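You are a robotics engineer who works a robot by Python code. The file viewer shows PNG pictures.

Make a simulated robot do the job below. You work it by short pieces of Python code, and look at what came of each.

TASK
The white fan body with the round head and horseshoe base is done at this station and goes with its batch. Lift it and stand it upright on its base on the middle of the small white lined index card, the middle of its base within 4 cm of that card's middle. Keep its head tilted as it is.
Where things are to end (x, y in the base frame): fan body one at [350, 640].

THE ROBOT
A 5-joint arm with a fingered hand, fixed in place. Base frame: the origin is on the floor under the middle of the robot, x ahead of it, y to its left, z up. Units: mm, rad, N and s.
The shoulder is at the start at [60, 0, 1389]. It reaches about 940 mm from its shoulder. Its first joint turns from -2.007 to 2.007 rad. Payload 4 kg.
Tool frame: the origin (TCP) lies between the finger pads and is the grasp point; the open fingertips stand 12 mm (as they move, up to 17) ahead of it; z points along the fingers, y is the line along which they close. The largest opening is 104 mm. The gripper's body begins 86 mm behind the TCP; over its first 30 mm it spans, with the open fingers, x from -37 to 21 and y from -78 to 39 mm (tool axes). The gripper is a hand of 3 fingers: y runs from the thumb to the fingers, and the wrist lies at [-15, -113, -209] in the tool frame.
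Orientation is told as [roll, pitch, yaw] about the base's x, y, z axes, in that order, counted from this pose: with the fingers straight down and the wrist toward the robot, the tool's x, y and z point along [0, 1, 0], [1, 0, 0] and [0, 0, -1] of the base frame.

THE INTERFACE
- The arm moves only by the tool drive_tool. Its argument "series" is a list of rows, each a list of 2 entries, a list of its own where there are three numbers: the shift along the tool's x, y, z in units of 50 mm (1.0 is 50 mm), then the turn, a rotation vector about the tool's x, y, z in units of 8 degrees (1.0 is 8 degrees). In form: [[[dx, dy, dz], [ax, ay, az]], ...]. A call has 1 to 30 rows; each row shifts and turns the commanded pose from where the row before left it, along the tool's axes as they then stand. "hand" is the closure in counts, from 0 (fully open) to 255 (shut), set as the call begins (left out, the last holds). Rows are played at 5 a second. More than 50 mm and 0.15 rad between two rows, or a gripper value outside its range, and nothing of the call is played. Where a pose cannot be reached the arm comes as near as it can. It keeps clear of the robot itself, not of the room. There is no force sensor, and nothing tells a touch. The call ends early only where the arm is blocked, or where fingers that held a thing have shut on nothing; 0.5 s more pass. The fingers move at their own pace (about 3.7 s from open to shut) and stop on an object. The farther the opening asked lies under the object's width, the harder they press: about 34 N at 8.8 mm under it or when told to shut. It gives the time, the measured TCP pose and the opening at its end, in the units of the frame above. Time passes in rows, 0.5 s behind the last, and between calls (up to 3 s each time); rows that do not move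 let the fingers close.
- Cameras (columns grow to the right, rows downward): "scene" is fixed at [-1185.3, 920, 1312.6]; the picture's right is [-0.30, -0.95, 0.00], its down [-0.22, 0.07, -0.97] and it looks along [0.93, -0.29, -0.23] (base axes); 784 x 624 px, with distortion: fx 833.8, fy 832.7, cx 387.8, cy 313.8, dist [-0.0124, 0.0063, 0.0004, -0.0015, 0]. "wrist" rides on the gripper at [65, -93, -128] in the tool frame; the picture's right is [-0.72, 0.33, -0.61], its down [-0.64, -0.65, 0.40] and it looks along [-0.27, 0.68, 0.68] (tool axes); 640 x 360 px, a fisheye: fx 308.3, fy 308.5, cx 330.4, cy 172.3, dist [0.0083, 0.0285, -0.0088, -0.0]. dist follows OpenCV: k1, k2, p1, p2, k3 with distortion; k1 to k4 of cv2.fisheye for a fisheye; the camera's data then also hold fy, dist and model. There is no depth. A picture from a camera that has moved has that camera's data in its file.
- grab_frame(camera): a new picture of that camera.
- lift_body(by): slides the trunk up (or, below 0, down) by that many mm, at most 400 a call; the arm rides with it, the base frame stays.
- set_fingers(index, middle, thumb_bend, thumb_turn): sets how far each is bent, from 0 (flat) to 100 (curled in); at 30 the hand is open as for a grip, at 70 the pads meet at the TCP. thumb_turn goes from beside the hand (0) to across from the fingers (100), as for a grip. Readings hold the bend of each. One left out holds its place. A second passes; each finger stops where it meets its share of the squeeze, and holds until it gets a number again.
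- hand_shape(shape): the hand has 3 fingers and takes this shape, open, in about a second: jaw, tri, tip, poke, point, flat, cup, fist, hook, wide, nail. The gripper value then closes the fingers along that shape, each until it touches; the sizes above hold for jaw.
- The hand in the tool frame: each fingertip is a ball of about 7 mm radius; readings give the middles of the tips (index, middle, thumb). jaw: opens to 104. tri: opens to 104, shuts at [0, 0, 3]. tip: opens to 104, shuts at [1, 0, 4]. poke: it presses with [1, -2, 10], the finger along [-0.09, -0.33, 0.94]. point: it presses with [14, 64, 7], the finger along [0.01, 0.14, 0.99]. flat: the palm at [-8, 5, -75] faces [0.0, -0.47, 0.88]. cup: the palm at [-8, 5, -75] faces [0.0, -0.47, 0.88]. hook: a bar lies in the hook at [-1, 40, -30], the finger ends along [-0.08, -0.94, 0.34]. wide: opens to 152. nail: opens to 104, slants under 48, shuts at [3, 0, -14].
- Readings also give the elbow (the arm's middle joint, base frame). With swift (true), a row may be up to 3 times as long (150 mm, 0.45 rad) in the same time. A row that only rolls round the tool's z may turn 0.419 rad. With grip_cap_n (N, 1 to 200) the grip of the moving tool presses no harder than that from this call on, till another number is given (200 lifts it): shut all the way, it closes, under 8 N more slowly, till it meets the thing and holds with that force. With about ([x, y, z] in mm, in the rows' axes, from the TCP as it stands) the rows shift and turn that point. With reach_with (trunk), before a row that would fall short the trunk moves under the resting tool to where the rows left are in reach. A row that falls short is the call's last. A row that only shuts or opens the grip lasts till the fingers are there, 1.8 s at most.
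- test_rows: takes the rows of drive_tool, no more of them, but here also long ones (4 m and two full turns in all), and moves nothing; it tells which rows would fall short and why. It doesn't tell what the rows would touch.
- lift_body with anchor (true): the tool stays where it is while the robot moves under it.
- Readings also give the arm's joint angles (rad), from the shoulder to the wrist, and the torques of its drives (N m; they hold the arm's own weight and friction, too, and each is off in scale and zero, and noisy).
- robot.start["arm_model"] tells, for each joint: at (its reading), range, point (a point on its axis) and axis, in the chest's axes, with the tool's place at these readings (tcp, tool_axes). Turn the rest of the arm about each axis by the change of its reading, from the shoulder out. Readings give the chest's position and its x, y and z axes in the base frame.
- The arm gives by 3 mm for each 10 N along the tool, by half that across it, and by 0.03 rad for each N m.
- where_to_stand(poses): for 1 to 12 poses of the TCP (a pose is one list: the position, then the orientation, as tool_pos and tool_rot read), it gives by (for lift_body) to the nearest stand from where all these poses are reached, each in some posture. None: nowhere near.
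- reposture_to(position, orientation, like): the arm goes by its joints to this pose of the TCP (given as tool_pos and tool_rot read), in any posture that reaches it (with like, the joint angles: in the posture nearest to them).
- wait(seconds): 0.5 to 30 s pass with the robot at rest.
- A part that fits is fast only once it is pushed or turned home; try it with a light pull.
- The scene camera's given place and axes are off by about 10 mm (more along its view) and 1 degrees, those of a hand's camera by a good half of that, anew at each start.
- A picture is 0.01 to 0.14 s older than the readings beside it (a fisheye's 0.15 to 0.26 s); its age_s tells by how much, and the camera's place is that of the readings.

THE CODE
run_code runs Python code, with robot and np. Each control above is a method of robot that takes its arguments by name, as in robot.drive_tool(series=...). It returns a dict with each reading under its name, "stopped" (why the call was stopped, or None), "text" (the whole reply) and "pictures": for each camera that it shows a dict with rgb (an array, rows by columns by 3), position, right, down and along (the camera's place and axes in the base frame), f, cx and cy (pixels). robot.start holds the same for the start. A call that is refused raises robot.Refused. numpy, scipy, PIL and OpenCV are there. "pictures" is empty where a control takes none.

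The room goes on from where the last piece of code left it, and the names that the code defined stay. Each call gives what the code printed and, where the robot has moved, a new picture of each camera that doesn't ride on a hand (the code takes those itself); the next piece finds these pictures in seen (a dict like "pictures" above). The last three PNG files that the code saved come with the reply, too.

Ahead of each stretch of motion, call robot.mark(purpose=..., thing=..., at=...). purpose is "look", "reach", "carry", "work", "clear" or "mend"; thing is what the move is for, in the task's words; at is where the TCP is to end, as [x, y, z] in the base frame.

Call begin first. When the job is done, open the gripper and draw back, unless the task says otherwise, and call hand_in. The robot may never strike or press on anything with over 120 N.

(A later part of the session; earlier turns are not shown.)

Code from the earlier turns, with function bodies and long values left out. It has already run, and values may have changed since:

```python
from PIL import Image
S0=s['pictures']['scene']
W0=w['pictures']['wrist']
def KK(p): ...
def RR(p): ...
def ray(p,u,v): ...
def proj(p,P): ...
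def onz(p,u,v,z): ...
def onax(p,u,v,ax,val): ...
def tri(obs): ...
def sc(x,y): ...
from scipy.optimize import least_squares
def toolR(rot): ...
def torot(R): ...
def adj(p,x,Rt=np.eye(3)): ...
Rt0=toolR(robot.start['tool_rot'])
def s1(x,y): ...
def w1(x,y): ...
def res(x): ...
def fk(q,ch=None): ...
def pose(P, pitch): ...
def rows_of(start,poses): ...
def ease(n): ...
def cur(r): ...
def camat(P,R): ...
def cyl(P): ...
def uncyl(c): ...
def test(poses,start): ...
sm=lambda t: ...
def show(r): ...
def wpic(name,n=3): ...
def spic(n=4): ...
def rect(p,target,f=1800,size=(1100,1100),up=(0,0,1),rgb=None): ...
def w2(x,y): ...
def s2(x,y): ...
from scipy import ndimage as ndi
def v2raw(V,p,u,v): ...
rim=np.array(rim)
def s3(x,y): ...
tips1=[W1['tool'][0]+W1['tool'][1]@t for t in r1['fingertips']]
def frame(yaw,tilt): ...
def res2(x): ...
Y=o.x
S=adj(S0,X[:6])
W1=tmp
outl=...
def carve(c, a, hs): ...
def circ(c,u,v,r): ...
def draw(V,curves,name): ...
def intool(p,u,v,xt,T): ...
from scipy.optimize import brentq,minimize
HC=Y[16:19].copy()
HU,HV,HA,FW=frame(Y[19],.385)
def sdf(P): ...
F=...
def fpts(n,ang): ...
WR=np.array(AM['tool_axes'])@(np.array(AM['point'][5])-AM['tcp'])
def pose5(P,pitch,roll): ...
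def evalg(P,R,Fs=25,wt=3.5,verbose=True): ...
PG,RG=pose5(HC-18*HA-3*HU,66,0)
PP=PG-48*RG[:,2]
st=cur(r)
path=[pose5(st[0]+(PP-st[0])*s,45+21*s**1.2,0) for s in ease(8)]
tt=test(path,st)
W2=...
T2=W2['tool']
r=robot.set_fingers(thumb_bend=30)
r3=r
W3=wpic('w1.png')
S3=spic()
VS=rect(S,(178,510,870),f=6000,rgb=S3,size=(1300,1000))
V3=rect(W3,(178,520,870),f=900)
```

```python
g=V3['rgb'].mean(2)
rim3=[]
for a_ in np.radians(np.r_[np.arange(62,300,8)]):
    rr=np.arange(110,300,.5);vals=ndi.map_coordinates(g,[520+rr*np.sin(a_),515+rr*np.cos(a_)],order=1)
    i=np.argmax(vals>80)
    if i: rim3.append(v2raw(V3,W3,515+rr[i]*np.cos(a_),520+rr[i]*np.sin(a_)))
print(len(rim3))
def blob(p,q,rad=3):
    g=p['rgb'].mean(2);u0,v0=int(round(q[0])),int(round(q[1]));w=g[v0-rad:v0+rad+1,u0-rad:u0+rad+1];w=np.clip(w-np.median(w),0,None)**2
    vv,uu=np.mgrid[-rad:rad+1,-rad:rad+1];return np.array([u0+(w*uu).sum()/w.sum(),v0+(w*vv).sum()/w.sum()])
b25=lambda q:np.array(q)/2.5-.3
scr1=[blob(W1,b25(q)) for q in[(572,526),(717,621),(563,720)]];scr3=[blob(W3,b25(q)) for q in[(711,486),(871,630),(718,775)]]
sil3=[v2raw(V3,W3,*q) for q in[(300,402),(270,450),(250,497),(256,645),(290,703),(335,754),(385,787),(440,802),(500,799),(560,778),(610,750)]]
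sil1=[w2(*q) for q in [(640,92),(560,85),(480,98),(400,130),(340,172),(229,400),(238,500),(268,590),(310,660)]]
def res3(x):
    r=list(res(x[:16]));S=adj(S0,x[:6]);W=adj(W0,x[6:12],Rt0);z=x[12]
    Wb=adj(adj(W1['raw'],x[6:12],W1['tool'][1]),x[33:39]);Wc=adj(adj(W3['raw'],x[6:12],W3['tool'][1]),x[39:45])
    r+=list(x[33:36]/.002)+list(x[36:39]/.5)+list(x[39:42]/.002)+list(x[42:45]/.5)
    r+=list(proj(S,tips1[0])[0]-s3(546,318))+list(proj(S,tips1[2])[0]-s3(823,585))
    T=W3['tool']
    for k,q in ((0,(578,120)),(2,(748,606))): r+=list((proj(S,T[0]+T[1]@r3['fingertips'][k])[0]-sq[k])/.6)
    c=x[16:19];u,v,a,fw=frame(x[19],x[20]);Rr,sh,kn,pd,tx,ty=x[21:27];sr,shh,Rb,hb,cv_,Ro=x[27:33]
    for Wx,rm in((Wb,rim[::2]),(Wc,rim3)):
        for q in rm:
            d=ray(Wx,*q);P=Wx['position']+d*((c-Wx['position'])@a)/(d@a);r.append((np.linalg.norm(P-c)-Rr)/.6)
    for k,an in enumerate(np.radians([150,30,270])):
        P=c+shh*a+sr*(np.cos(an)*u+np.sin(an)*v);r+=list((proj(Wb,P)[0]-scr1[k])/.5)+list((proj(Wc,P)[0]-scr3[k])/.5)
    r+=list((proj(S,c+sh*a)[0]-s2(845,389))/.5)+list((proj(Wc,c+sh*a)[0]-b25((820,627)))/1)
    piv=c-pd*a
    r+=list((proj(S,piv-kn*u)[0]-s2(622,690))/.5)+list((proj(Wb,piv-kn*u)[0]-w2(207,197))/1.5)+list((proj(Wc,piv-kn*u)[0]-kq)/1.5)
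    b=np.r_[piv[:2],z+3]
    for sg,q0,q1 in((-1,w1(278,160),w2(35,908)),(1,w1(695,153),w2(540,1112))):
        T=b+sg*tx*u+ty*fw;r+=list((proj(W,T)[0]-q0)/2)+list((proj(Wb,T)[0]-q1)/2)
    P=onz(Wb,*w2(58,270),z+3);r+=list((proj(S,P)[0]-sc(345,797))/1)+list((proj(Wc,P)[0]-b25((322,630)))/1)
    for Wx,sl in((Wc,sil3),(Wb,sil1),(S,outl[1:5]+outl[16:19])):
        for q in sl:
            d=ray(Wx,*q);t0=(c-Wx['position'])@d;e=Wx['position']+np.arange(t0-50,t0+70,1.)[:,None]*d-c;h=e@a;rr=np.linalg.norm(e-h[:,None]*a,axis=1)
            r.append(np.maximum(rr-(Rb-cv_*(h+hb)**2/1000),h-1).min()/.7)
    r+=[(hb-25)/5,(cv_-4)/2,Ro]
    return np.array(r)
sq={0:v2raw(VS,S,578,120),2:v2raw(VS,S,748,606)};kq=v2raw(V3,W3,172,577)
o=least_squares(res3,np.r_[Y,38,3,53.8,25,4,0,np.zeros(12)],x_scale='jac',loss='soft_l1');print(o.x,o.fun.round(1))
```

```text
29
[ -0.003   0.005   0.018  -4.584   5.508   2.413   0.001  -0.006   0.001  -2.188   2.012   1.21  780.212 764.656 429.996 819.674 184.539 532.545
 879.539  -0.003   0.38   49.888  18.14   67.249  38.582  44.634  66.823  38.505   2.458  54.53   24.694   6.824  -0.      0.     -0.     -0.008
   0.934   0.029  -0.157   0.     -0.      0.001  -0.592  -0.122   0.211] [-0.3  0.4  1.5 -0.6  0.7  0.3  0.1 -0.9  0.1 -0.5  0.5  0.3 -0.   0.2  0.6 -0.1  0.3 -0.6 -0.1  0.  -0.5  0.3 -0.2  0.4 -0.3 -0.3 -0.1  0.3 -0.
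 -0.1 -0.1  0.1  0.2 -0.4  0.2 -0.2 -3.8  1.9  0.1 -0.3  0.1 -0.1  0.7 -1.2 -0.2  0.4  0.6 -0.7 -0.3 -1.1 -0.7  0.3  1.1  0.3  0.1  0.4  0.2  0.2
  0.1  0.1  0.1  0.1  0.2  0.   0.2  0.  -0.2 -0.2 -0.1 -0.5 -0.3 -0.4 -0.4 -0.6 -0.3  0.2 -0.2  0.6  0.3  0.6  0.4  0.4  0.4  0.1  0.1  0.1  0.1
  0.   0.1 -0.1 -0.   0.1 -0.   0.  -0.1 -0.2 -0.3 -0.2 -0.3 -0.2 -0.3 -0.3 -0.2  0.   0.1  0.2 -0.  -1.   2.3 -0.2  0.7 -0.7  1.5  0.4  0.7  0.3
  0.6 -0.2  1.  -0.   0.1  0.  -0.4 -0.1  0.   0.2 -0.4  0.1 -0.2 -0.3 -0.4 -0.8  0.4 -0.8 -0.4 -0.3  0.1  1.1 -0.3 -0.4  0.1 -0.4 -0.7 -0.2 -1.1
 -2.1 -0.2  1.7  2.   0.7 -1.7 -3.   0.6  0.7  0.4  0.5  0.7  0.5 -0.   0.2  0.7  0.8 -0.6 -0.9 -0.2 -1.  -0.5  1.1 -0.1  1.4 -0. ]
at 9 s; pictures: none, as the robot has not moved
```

```python
Z=o.x;X=Z[:16];S=adj(S0,X[:6]);W=adj(W0,X[6:12],Rt0);ZT=X[12]
HC=Z[16:19]-Z[42:45];HU,HV,HA,FW=frame(Z[19],Z[20])
prof=np.array([(9,0),(9,6),(2.5,39),(0.5,50),(0,51.5),(-5,52.6),(-10,53.3),(-18,54),(-26,54.2),(-35,53.7),(-40,52.9),(-45,51.8),(-50,50.4),(-55,48.4),(-60,45.6),(-65,42),(-70,37.5),(-75,32),(-80,23),(-83.5,12),(-85,0)],float)
F['ix']=([(10,29,-78.5),(8,63,-51.4),(7.3,78,-30),(7.2,81.9,-13.6)],[9,8.3,7.5,7],-1)
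F['md']=([(-13,33,-78),(-12,76.4,-57.5),(-11.5,86.5,-31.3),(-11.3,83.1,-13.2)],[9,8.3,7.5,7],-1)
def gaps(P,R): 
    out={}
    for n in F:
        p,rad=fpts(n,0);out[n]=round(float((sdf(P+p@R.T)[0]-rad).min()),2)
    return out
def gp(pitch,d,du,roll=0,g0=.5):
    f=lambda dv:pose5(HC-d*HA+du*HU+dv*HV,pitch,roll)
    dv=brentq(lambda dv:(lambda g:min(g['ix'],g['md'])-g0)(gaps(*f(dv))),-35,5);return f(dv)
for pitch in (56,60):
  for d in (20,25,30):
    for du in (-4,-1,2):
        P,R=gp(pitch,d,du);print(pitch,d,du,P.round(),list(gaps(P,R).values()),'wz %.0f'%(P+R@WR)[2],end='');evalg(P,R)
```

```text
56 20 -4 [181. 544. 854.] [8.46, 0.5, 3.65] wz 877  mu 0.38 th uvh [-11. -50.   0.] back 22 tipy -48 | ix uvh [-9. 51. -0.] back 29 tipy 81 | md uvh [ 14.  52. -23.] back 0 tipy 80 | thz 811 shaft [-11.  12. -41.]
56 20 -1 [184. 544. 854.] [7.55, 0.5, 4.87] wz 877  mu 0.37 th uvh [ -9. -51.   0.] back 22 tipy -49 | ix uvh [-6. 51.  0.] back 29 tipy 81 | md uvh [ 17.  52. -23.] back 0 tipy 79 | thz 810 shaft [ -8.  11. -41.]
56 20 2 [187. 544. 854.] [6.89, 0.5, 6.06] wz 877  mu 0.38 th uvh [ -7. -51.  -0.] back 22 tipy -50 | ix uvh [-3. 51.  0.] back 29 tipy 81 | md uvh [ 19.  51. -24.] back 0 tipy 77 | thz 810 shaft [ -5.  11. -42.]
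56 25 -4 [181. 549. 854.] [4.3, 0.5, 5.49] wz 877  mu 0.33 th uvh [-12. -50.  -0.] back 26 tipy -53 | ix uvh [-10.  51.  -0.] back 35 tipy 81 | md uvh [ 14.  52. -28.] back 0 tipy 78 | thz 807 shaft [-12.   9. -45.]
56 25 -1 [184. 549. 854.] [3.29, 0.5, 6.75] wz 877  mu 0.38 th uvh [-10. -50.  -0.] back 26 tipy -54 | ix uvh [-7. 51. -0.] back 35 tipy 81 | md uvh [ 16.  51. -29.] back 0 tipy 77 | thz 807 shaft [ -9.   8. -46.]
56 25 2 [187. 550. 854.] [2.52, 0.5, 7.99] wz 877  mu 0.36 th uvh [ -8. -51.  -0.] back 25 tipy -55 | ix uvh [-5. 51.  0.] back 35 tipy 81 | md uvh [ 19.  50. -29.] back 0 tipy 75 | thz 807 shaft [ -7.   8. -46.]
56 30 -4 [181. 555. 854.] [0.19, 0.5, 7.68] wz 877  mu 0.39 th uvh [-13. -50.   0.] back 30 tipy -58 | ix uvh [-11.  50.   0.] back 41 tipy 81 | md uvh [ 14.  52. -34.] back 0 tipy 76 | thz 804 shaft [-13.   6. -50.]
56 30 -1 [184. 555. 854.] [-0.95, 0.5, 9.0] wz 877  mu 0.38 th uvh [-11. -50.   0.] back 30 tipy -60 | ix uvh [-9. 51. -0.] back 41 tipy 81 | md uvh [ 16.  51. -35.] back 0 tipy 75 | thz 804 shaft [-11.   5. -50.]
56 30 2 [187. 555. 854.] [-1.8, 0.5, 10.26] wz 877  mu 0.40 th uvh [ -9. -51.  -0.] back 30 tipy -61 | ix uvh [-6. 51. -0.] back 41 tipy 81 | md uvh [ 19.  50. -35.] back 0 tipy 73 | thz 803 shaft [ -8.   4. -50.]
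60 20 -4 [181. 544. 853.] [9.52, 0.5, 2.86] wz 859  mu 0.44 th uvh [-11. -50.  -0.] back 25 tipy -46 | ix uvh [-9. 51. -0.] back 24 tipy 81 | md uvh [ 13.  52. -18.] back 0 tipy 81 | thz 810 shaft [-11.  16. -40.]
60 20 -1 [184. 544. 853.] [8.6, 0.5, 4.04] wz 859  mu 0.44 th uvh [ -9. -51.  -0.] back 24 tipy -48 | ix uvh [-6. 51.  0.] back 24 tipy 81 | md uvh [ 15.  52. -18.] back 0 tipy 79 | thz 809 shaft [ -8.  15. -41.]
60 20 2 [187. 544. 853.] [7.92, 0.5, 5.19] wz 860  mu 0.45 th uvh [ -6. -51.  -0.] back 24 tipy -48 | ix uvh [-3. 51.  0.] back 24 tipy 81 | md uvh [ 18.  51. -18.] back 0 tipy 78 | thz 809 shaft [ -5.  14. -41.]
60 25 -4 [181. 549. 853.] [5.21, 0.5, 5.02] wz 859  mu 0.40 th uvh [-12. -50.  -0.] back 28 tipy -51 | ix uvh [-10.  51.  -0.] back 29 tipy 81 | md uvh [ 13.  53. -23.] back 0 tipy 78 | thz 806 shaft [-12.  13. -44.]
60 25 -1 [184. 549. 854.] [4.18, 0.5, 6.23] wz 860  mu 0.39 th uvh [-10. -51.   0.] back 28 tipy -53 | ix uvh [-7. 51. -0.] back 29 tipy 81 | md uvh [ 15.  52. -24.] back 0 tipy 77 | thz 806 shaft [ -9.  12. -45.]
60 25 2 [187. 549. 854.] [3.39, 0.5, 7.42] wz 860  mu 0.44 th uvh [ -8. -51.  -0.] back 28 tipy -54 | ix uvh [-5. 51. -0.] back 30 tipy 81 | md uvh [ 18.  51. -24.] back 0 tipy 76 | thz 805 shaft [ -7.  11. -46.]
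60 30 -4 [181. 555. 854.] [0.95, 0.5, 7.27] wz 860  mu 0.38 th uvh [-13. -50.  -0.] back 33 tipy -57 | ix uvh [-11.  50.   0.] back 35 tipy 81 | md uvh [ 13.  53. -29.] back 0 tipy 76 | thz 803 shaft [-13.  10. -49.]
60 30 -1 [184. 555. 854.] [-0.19, 0.5, 8.53] wz 860  mu 0.37 th uvh [-11. -50.  -0.] back 33 tipy -59 | ix uvh [-9. 51. -0.] back 35 tipy 81 | md uvh [ 15.  52. -29.] back 0 tipy 75 | thz 802 shaft [-11.   9. -49.]
60 30 2 [187. 555. 854.] [-1.09, 0.5, 9.76] wz 861  mu 0.37 th uvh [ -9. -51.   0.] back 33 tipy -60 | ix uvh [-6. 51.  0.] back 35 tipy 81 | md uvh [ 18.  51. -30.] back 0 tipy 73 | thz 802 shaft [ -8.   8. -50.]
at 9 s; pictures: none, as the robot has not moved
```

```python
for roll in (0,-5):
  for d in (15,18):
    for du in (-4,-2):
        P,R=gp(57,d,du,roll,1.5);print(roll,d,du,P.round(1),list(gaps(P,R).values()),'wz %.0f'%(P+R@WR)[2],'cam',(P+R@[65,-93,-128]).round(),end='');evalg(P,R)
PG,RG=gp(57,18,-3,-4,1.5)
st=W3['tool'];print(st[0],torot(st[1]))
def bez(pts,s):
    pts=[np.array(p,float) for p in pts]
    while len(pts)>1: pts=[a*(1-s)+b*s for a,b in zip(pts,pts[1:])]
    return pts[0]
ctrl=[st[0],st[0]+[0,0,-20],PG+[-4,-16,12],PG]
path=[pose5(bez(ctrl,s),65.6+(57-65.6)*s,-4*s) for s in ease(9)]
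for p in path: print(p[0].round(),gaps(*p),(p[0]+p[1]@[0,-58,2]).round())
print(test(path,st))
BM=np.array([HC[0],555.5,ZT]);off=RG.T@(BM-PG)
PD=np.array([346,630,PG[2]])
for _ in range(5):
    PD,RD=pose5(PD,57,-4);PD=PD+np.r_[(np.array([350,639])-(PD+RD@off)[:2]),0]
print(PD,test(path+[pose5(PG+[0,0,45],57,-4),pose5((PG+PD)/2+[0,0,45],57,-4),pose5(PD+[0,0,45],57,-4),pose5(PD-[0,0,5],57,-4)],st))
```

```text
0 15 -4 [181.2 538.9 854.4] [11.87, 1.5, 2.97] wz 873 cam [ 79. 402. 846.]  mu 0.32 th uvh [-10. -50.   0.] back 19 tipy -44 | ix uvh [ -3.  54. -18.] back 1 tipy 81 | md uvh [ 14.  52. -17.] back 0 tipy 80 | thz 814 shaft [-10.  15. -36.]
0 15 -2 [183.2 538.9 854.5] [11.47, 1.5, 3.56] wz 873 cam [ 81. 402. 846.]  mu 0.33 th uvh [ -9. -51.   0.] back 19 tipy -45 | ix uvh [ -1.  54. -18.] back 1 tipy 81 | md uvh [ 15.  52. -17.] back 0 tipy 80 | thz 814 shaft [ -8.  14. -36.]
0 18 -4 [181.2 542.1 854.3] [9.42, 1.5, 3.78] wz 873 cam [ 80. 405. 846.]  mu 0.34 th uvh [-11. -50.  -0.] back 21 tipy -47 | ix uvh [-8. 51.  0.] back 26 tipy 80 | md uvh [ 14.  52. -20.] back 0 tipy 80 | thz 812 shaft [-10.  13. -39.]
0 18 -2 [183.2 542.2 854.6] [8.81, 1.5, 4.57] wz 873 cam [ 81. 405. 846.]  mu 0.35 th uvh [ -9. -51.  -0.] back 21 tipy -48 | ix uvh [-6. 51. -0.] back 26 tipy 80 | md uvh [ 15.  52. -20.] back 0 tipy 79 | thz 812 shaft [ -9.  13. -39.]
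-5 15 -4 [181.2 538.8 854.1] [12.2, 1.5, 2.53] wz 874 cam [ 80. 401. 840.]  mu 0.33 th uvh [ -8. -51.   0.] back 18 tipy -44 | ix uvh [ -8.  53. -21.] back 0 tipy 81 | md uvh [  8.  53. -18.] back 0 tipy 81 | thz 814 shaft [-12.  14. -36.]
-5 15 -2 [183.2 538.9 854.4] [11.71, 1.5, 3.12] wz 874 cam [ 82. 402. 840.]  mu 0.33 th uvh [ -7. -51.  -0.] back 18 tipy -45 | ix uvh [ -6.  54. -21.] back 0 tipy 81 | md uvh [ 10.  53. -18.] back 0 tipy 80 | thz 814 shaft [-11.  14. -36.]
-5 18 -4 [181.2 541.9 853.9] [9.81, 1.5, 3.3] wz 874 cam [ 80. 404. 840.]  mu 0.38 th uvh [ -9. -51.   0.] back 21 tipy -47 | ix uvh [-14.  49.   0.] back 28 tipy 80 | md uvh [  8.  53. -21.] back 0 tipy 80 | thz 812 shaft [-13.  13. -38.]
-5 18 -2 [183.2 542.1 854.4] [9.06, 1.5, 4.15] wz 874 cam [ 82. 405. 840.]  mu 0.36 th uvh [ -7. -51.  -0.] back 20 tipy -47 | ix uvh [-13.  50.  -0.] back 29 tipy 80 | md uvh [ 10.  53. -21.] back 0 tipy 79 | thz 812 shaft [-11.  12. -39.]
[171.014 509.124 890.671] [ 0.006 -1.141  1.324]
[171. 509. 889.] {'th': 19.64, 'ix': 40.05, 'md': 41.49} [166. 487. 835.]
[171. 510. 884.] {'th': 19.88, 'ix': 34.54, 'md': 36.09} [166. 487. 831.]
[172. 512. 878.] {'th': 19.74, 'ix': 26.94, 'md': 28.6} [167. 489. 825.]
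[174. 517. 872.] {'th': 18.73, 'ix': 18.56, 'md': 20.16} [169. 492. 820.]
[176. 523. 867.] {'th': 17.11, 'ix': 11.53, 'md': 12.51} [172. 496. 816.]
[179. 530. 862.] {'th': 14.58, 'ix': 7.53, 'md': 8.27} [174. 502. 812.]
[181. 536. 858.] {'th': 11.91, 'ix': 4.91, 'md': 5.91} [176. 507. 808.]
[182. 540. 855.] {'th': 10.01, 'ix': 2.85, 'md': 4.4} [178. 511. 806.]
[182. 542. 854.] {'th': 9.34, 'ix': 1.5, 'md': 3.83} [178. 512. 805.]
would fall short: row 2, 3 (row 2: the arm would meet the robot's body; short by 3.0 mm and 0.017 rad; another posture of the arm reaches the last pose; with reach_with the robot looks for a place from which the rows are in reach)
[344.408 626.402 854.248] would fall short: row 2, 3, 4, 5, 13 (row 2: the arm would meet the robot's body; short by 3.0 mm and 0.017 rad; the last pose is in reach with the trunk moved by -50.0 mm; with reach_with the robot looks for a place from which the rows are in reach)
at 9 s; pictures: scene
```

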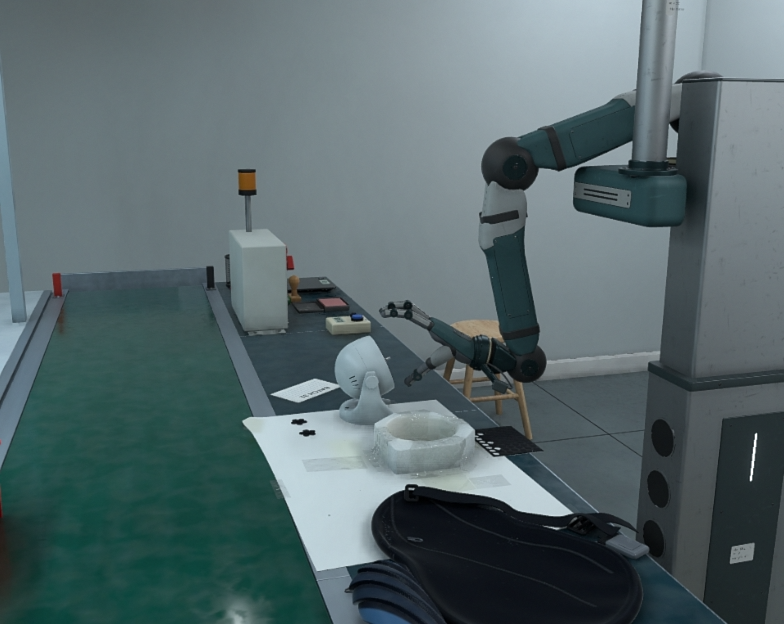

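```python
PG,RG=gp(57,17,-3,-2,1.8)
robot.mark(purpose='reach',thing='white fan body',at=PG.round().tolist())
r=robot.set_fingers(thumb_turn=98);show(r)
r=robot.lift_body(by=-30);show(r)
W4=wpic('w1.png');st=W4['tool'];print(st[0],torot(st[1]))
p0=-np.degrees(torot(st[1])[1])
ctrl=[st[0],PG+[-3,-13,8],PG]
path=[pose5(bez(ctrl,s),p0+(57-p0)*s,-2*s) for s in ease(8)]
for p in path: print(p[0].round(),gaps(*p),(p[0]+p[1]@[0,-58,2]).round())
print(test(path+[pose5(PG+[0,0,45],57,-2),pose5((PG+PD)/2+[0,0,45],57,-2),pose5(PD+[0,0,45],57,-2),pose5(PD-[0,0,5],57,-2)],st))
V4=rect(W4,(178,520,870),f=900);draw(V4,[(circ(HC,HU,HV,50),'red'),(np.array([HC+18.1*HA,HC]),'yellow'),(circ(HC-25*HA,HU,HV,54.2),'blue')]+[(circ(st[0]+st[1]@t,V4['right'],V4['down'],7),'lime') for t in r['fingertips']],'b.png')
```

```text
{'stopped': None, 'time_s': 10.5, 'tool_pos': [170.3, 510.8, 891.0], 'tool_rot': [0.007, -1.142, 1.322], 'width': 127.6, 'bend': [14.0, 16.0, 33.0, 100.0], 'fingertips': [[7.2, 81.9, -13.6], [-11.3, 83.1, -13.2], [2.5, -59.6, 1.7]], 'joint angles': [-1.33, 1.77, 0.0, 1.593, 0.0, -2.011, 0.003], 'joint torques': [0.0, -17.57, -0.62, 0.4, 0.04, -1.19, 0.07], 'chest position': [-1.1, 0.8, 1332.2]}
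{'stopped': None, 'time_s': 11.5, 'tool_pos': [170.0, 510.1, 860.6], 'tool_rot': [0.006, -1.143, 1.324], 'width': 127.6, 'bend': [14.0, 16.0, 33.0, 100.0], 'fingertips': [[7.2, 81.9, -13.6], [-11.3, 83.1, -13.2], [2.5, -59.6, 1.7]], 'joint angles': [-1.33, 1.775, 0.0, 1.587, 0.0, -2.009, 0.003], 'joint torques': [0.14, -16.94, -0.6, -0.01, 0.11, -1.12, 0.05], 'chest position': [0.1, -0.1, 1303.9]}
[170.779 509.401 861.069] [ 0.009 -1.142  1.323]
[171. 511. 861.] {'th': 28.77, 'ix': 16.11, 'md': 18.79} [166. 489. 808.]
[173. 515. 861.] {'th': 25.75, 'ix': 12.02, 'md': 14.56} [168. 492. 808.]
[176. 521. 861.] {'th': 21.84, 'ix': 7.48, 'md': 9.45} [170. 497. 809.]
[178. 527. 860.] {'th': 17.89, 'ix': 5.36, 'md': 6.12} [172. 501. 808.]
[180. 532. 859.] {'th': 14.47, 'ix': 4.43, 'md': 5.41} [174. 505. 808.]
[181. 537. 857.] {'th': 11.92, 'ix': 3.6, 'md': 4.85} [175. 509. 807.]
[182. 540. 855.] {'th': 10.34, 'ix': 2.61, 'md': 4.27} [176. 511. 805.]
[182. 541. 855.] {'th': 9.79, 'ix': 1.8, 'md': 3.96} [176. 512. 805.]
every row is in reach
at 11 s; pictures: scene, w1.png, b.png
```

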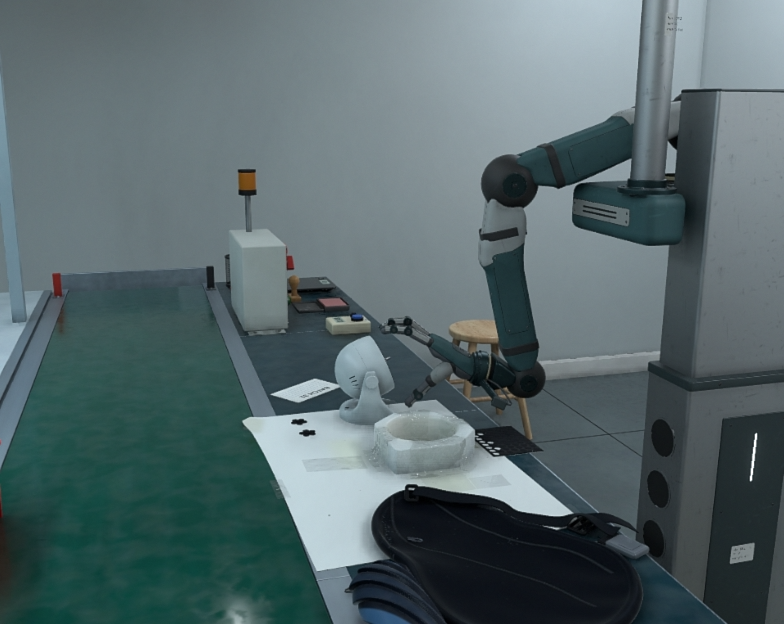

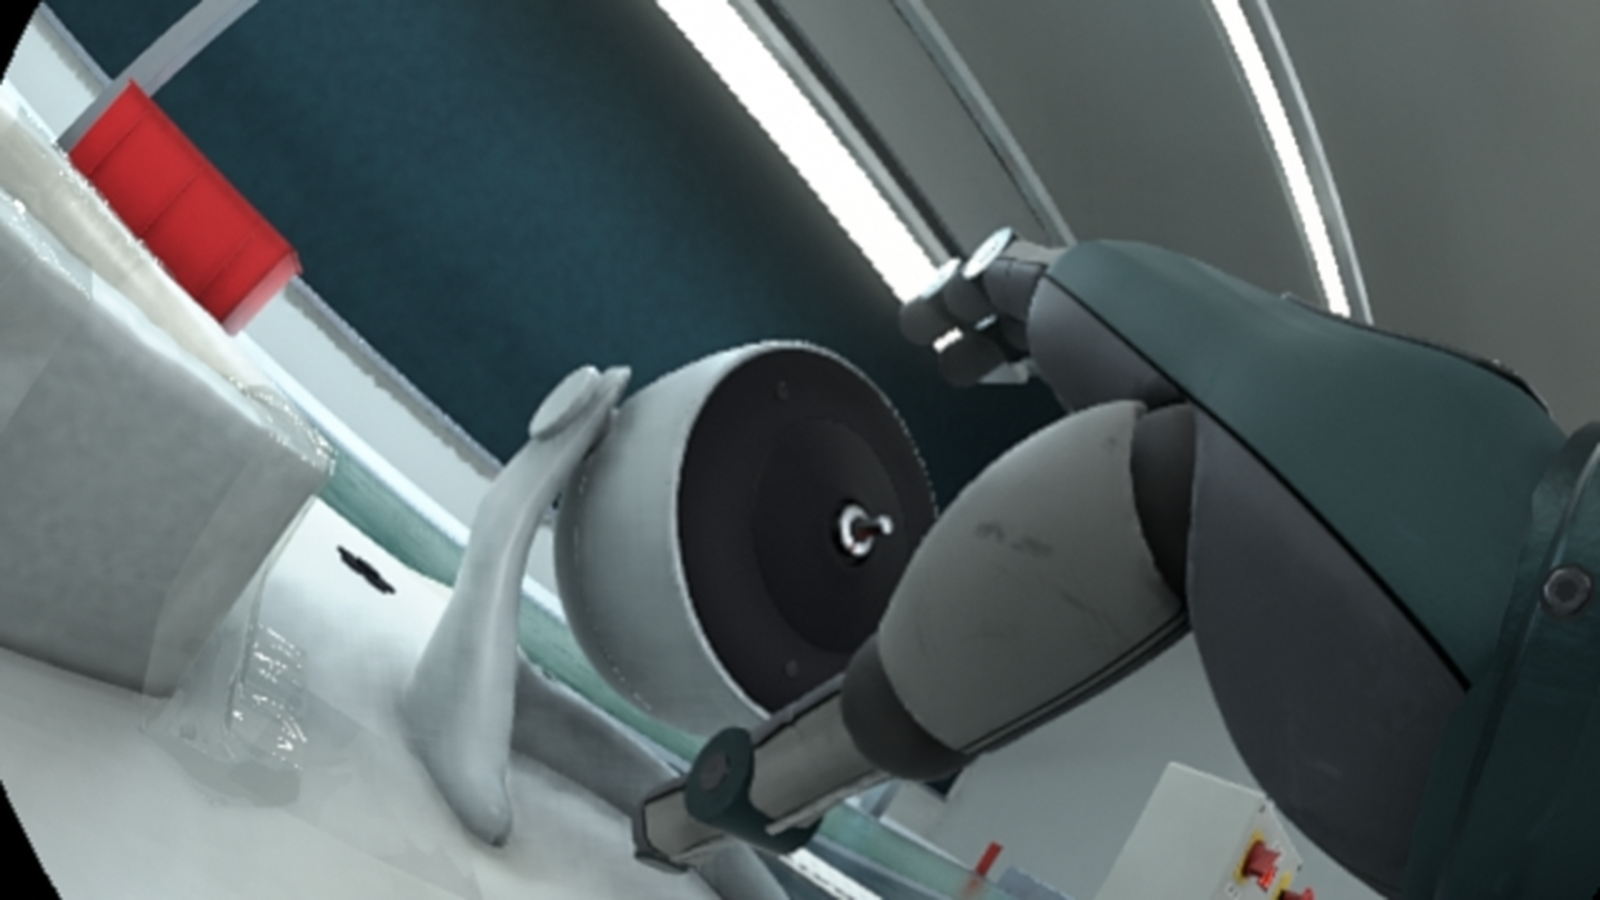

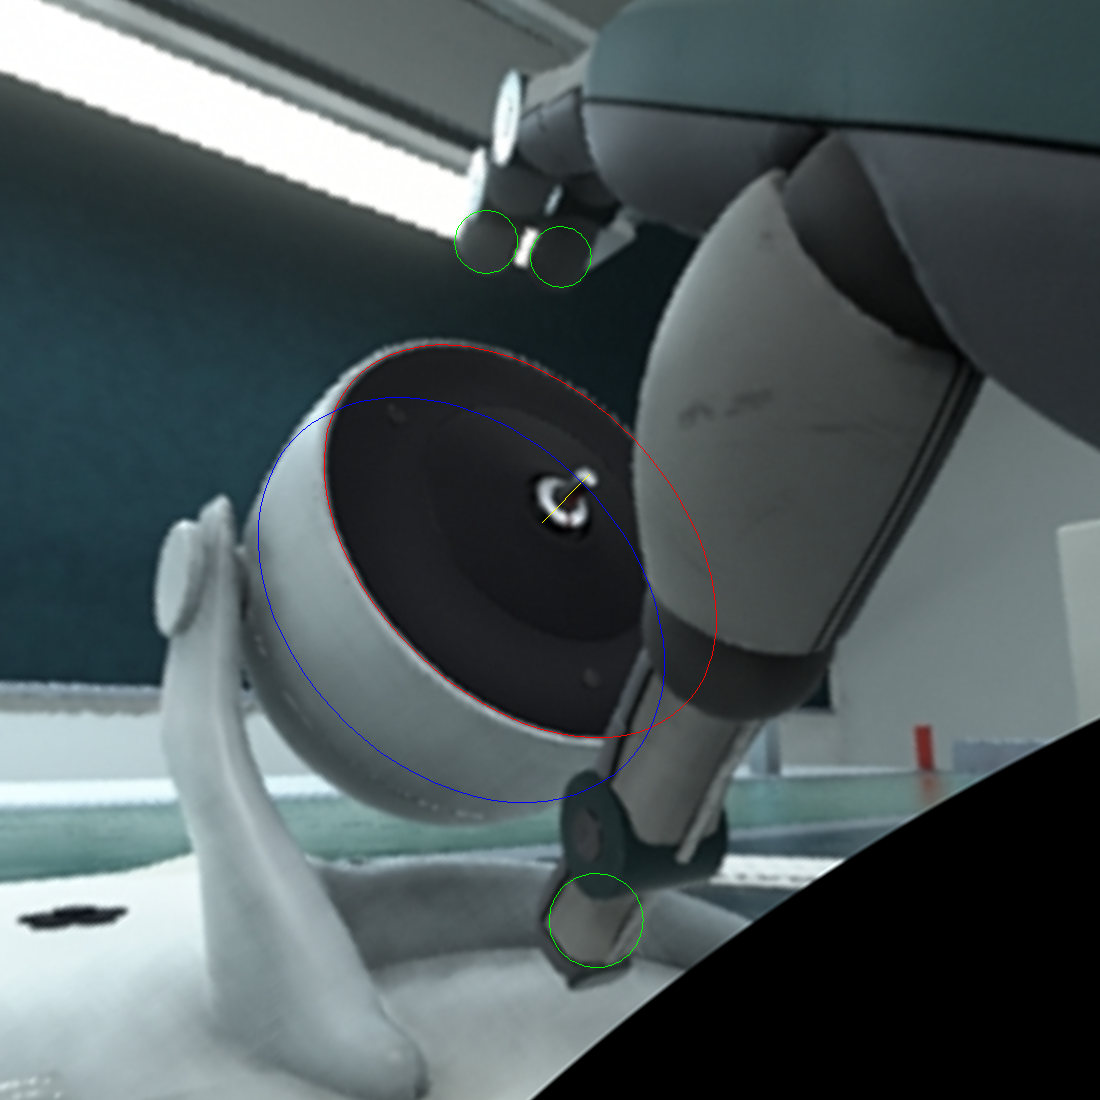

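```python
PG,RG=gp(57,17,-3,-2,2.3)
ctrl=[st[0],PG+[-3,-13,8],PG]
path=[pose5(bez(ctrl,s),p0+(57-p0)*s,-2*s) for s in ease(8)]
robot.mark(purpose='reach',thing='white fan body',at=PG.round().tolist())
r=robot.drive_tool(series=rows_of(st,path),grip_cap_n=25);show(r);CMD=path[-1]
def look(tgt=(182,535,865),model=True):
    Wn=wpic('w1.png');T=Wn['tool'];print('tool',T[0],torot(T[1]))
    V=rect(Wn,T[0]+T[1]@[0,0,-10],f=750)
    cs=[(circ(HC,HU,HV,50),'red'),(np.array([HC+18.1*HA,HC]),'yellow')] if model else []
    draw(V,cs,'b.png');Sn=spic();Vs=rect(S,tgt,f=6000,rgb=Sn,size=(1300,1000));draw(Vs,cs,'a.png');return Wn,Sn
W5,S5=look();print(PG,torot(RG),gaps(*W5['tool']))
```

```text
{'stopped': None, 'time_s': 13.5, 'tool_pos': [182.7, 542.4, 854.8], 'tool_rot': [-0.072, -0.992, 1.381], 'width': 127.6, 'bend': [14.0, 16.0, 33.0, 100.0], 'fingertips': [[7.2, 81.9, -13.6], [-11.3, 83.1, -13.2], [2.5, -59.6, 1.7]], 'joint angles': [-1.325, 1.679, 0.0, 1.613, 0.0, -1.791, -0.038], 'joint torques': [-0.23, -18.12, -0.51, 0.1, 0.08, -1.18, 0.11], 'chest position': [0.1, 0.1, 1303.9]}
tool [181.211 541.02  854.105] [-0.068 -0.994  1.382]
[182.158 541.336 855.18 ] [-0.064 -0.994  1.375] {'th': 10.37, 'ix': 1.43, 'md': 3.21}
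at 13 s; pictures: scene, w1.png, b.png, a.png
```

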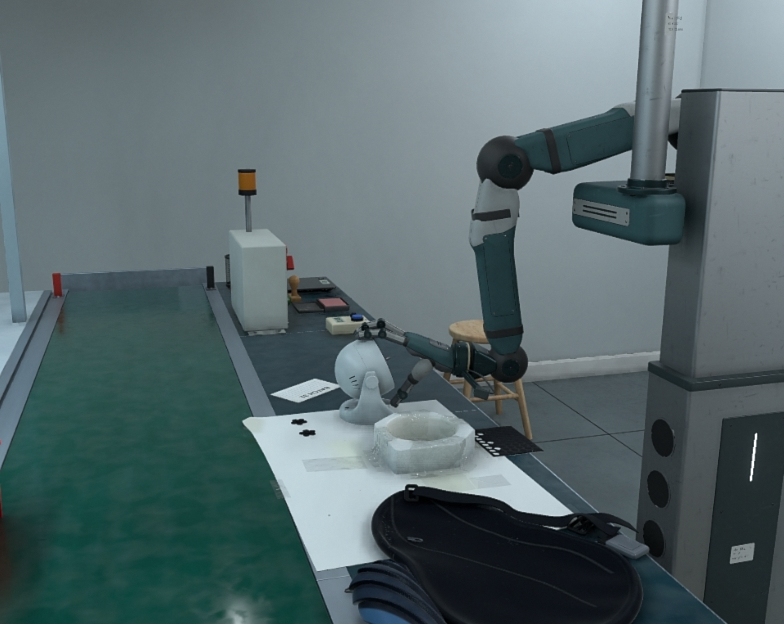

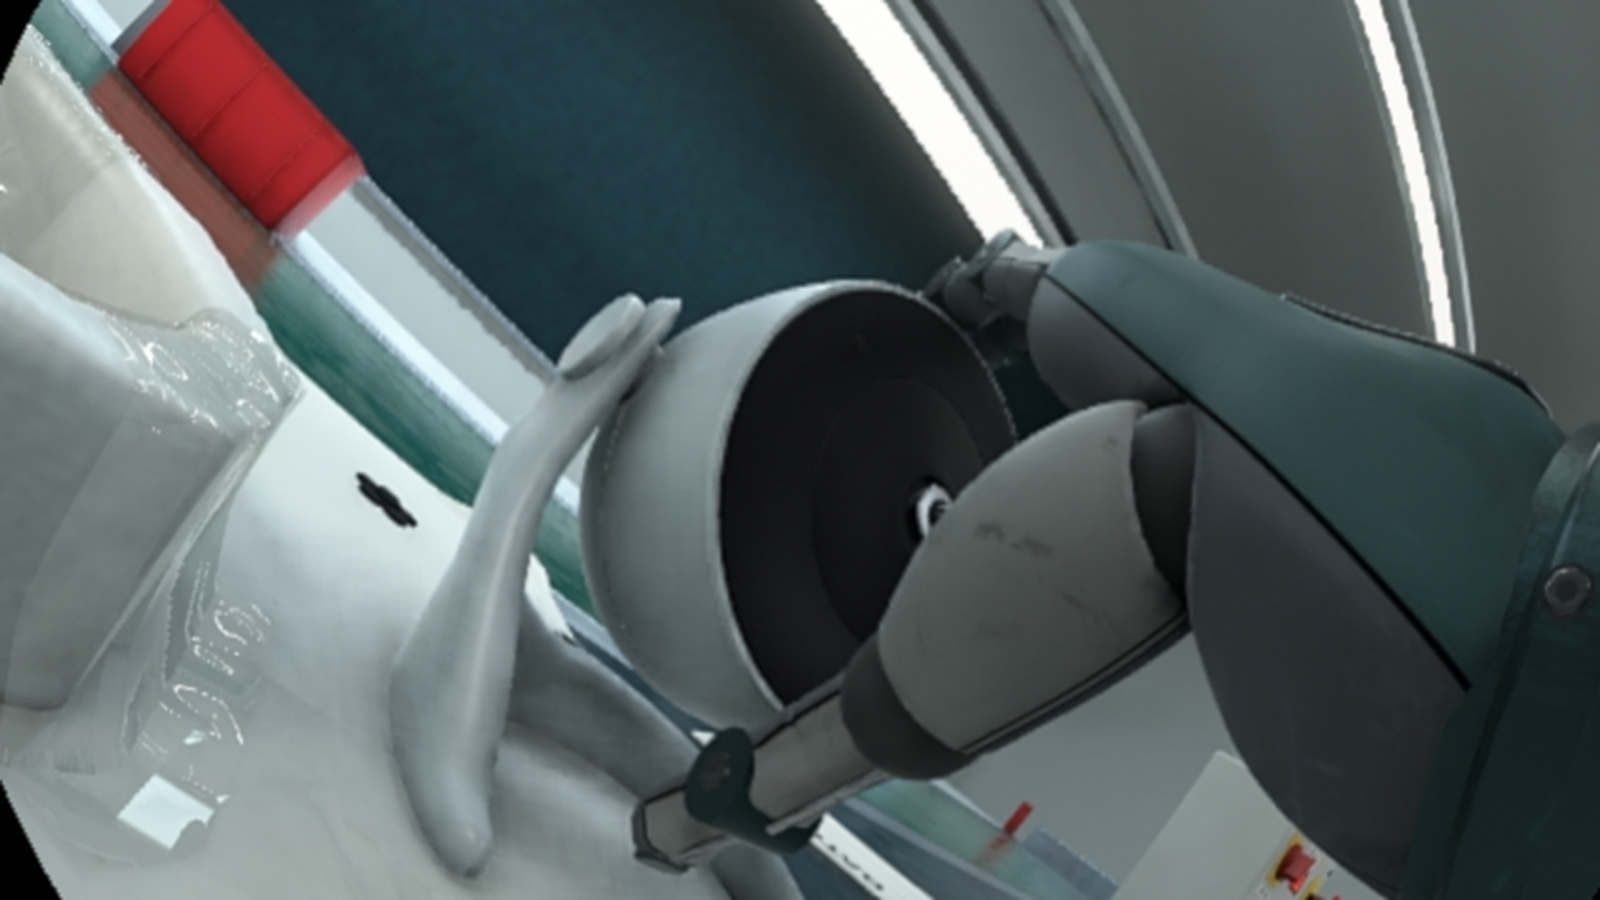

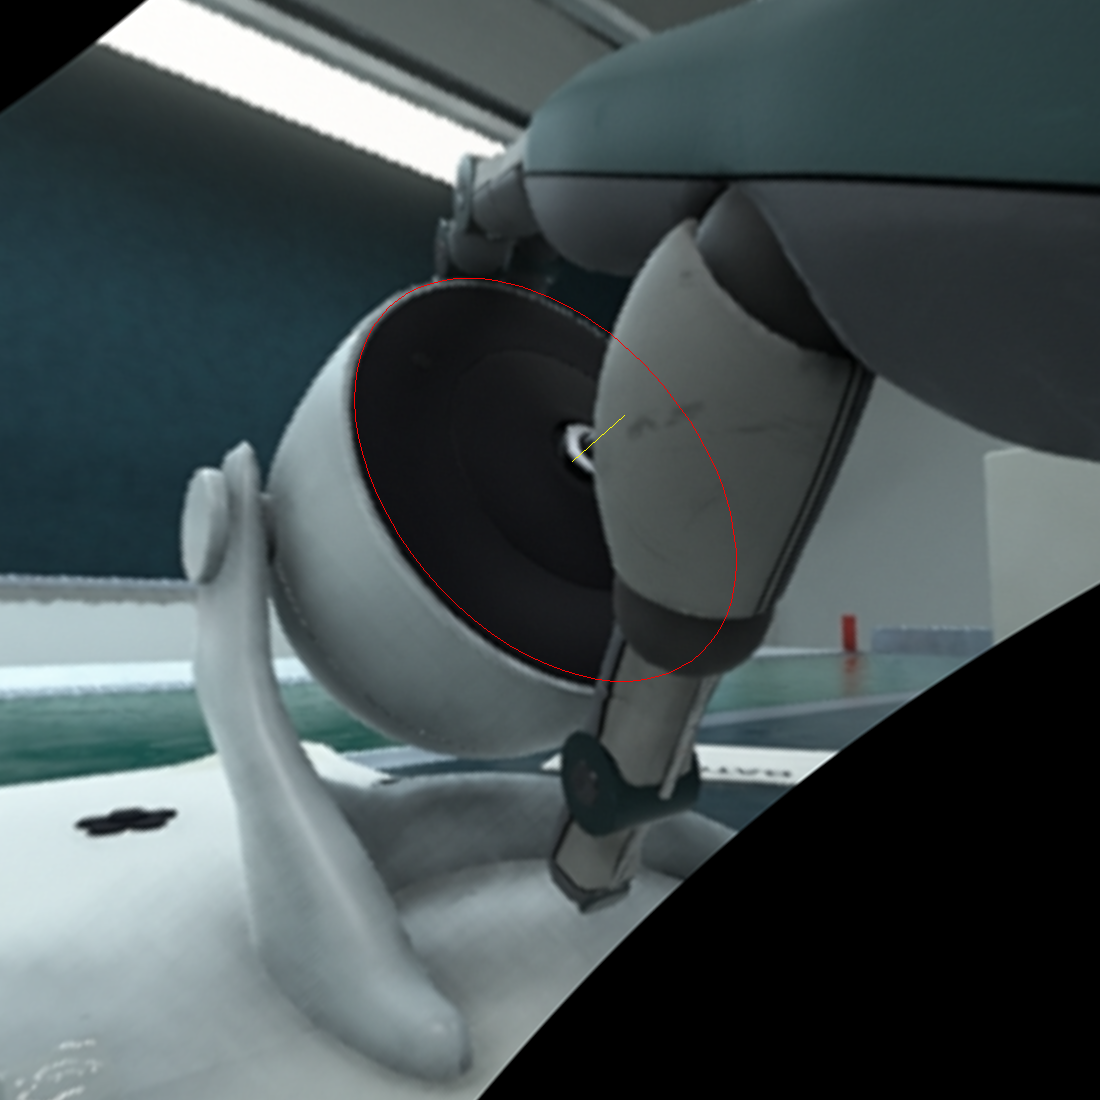

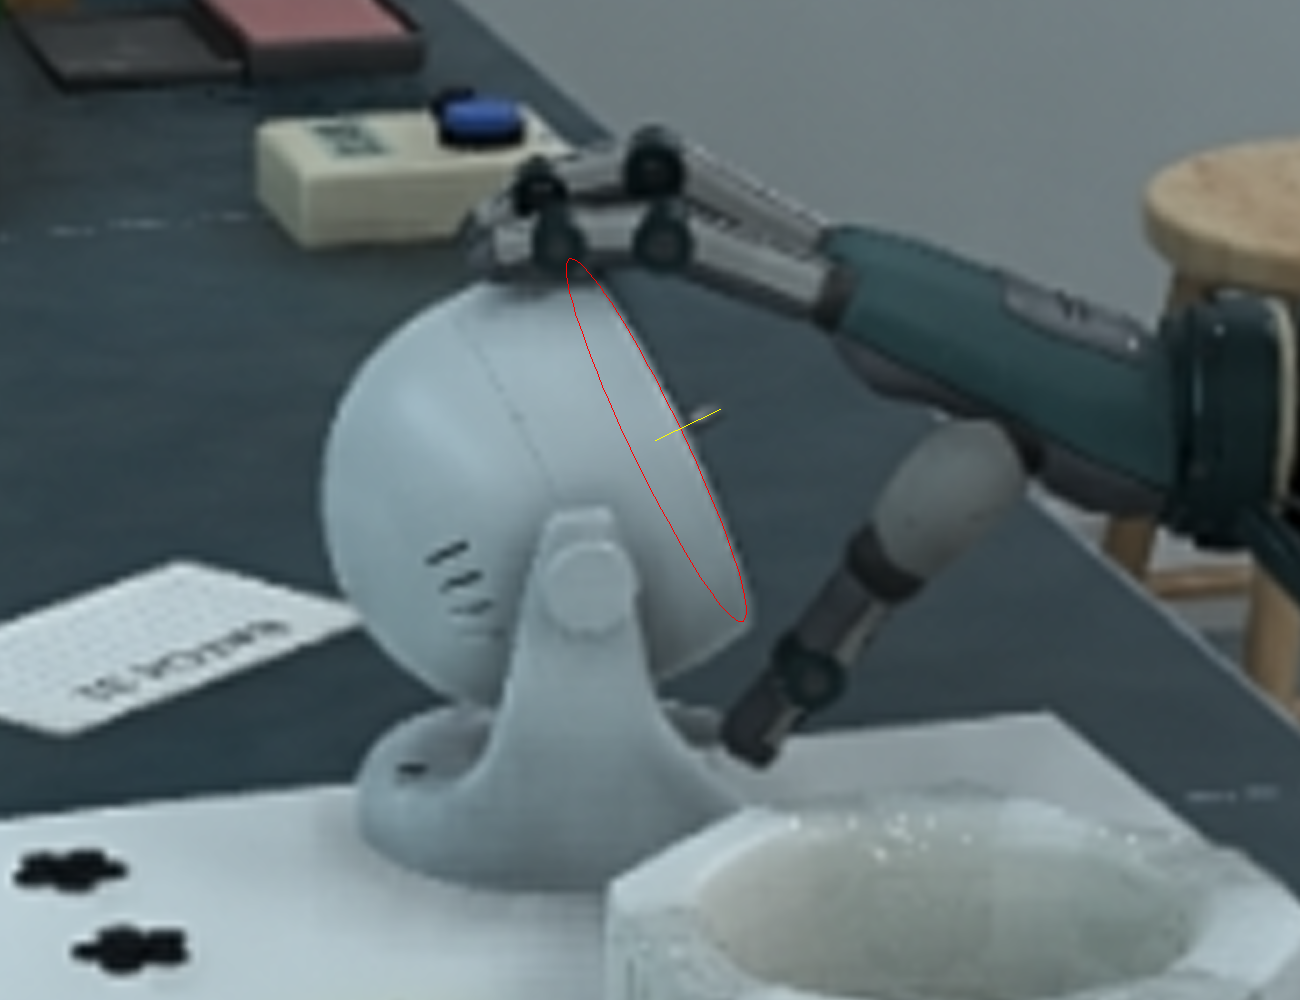

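```python
r=robot.set_fingers(index=35,middle=35,thumb_bend=60);show(r)
W6,S6=look()
```

```text
{'stopped': None, 'time_s': 14.8, 'tool_pos': [180.5, 541.2, 860.5], 'tool_rot': [-0.067, -1.01, 1.379], 'width': 114.3, 'bend': [17.0, 23.0, 33.0, 100.0], 'fingertips': [[7.8, 76.3, -6.4], [-12.2, 73.0, -2.6], [-3.2, -51.1, 3.2]], 'joint angles': [-1.326, 1.676, 0.0, 1.616, 0.0, -1.806, -0.037], 'joint torques': [0.0, -9.92, -0.58, 3.12, 0.11, 2.7, -0.14], 'chest position': [0.4, -0.5, 1303.8]}
tool [180.099 540.759 860.997] [-0.07  -1.011  1.385]
at 15 s; pictures: scene, w1.png, b.png, a.png
```

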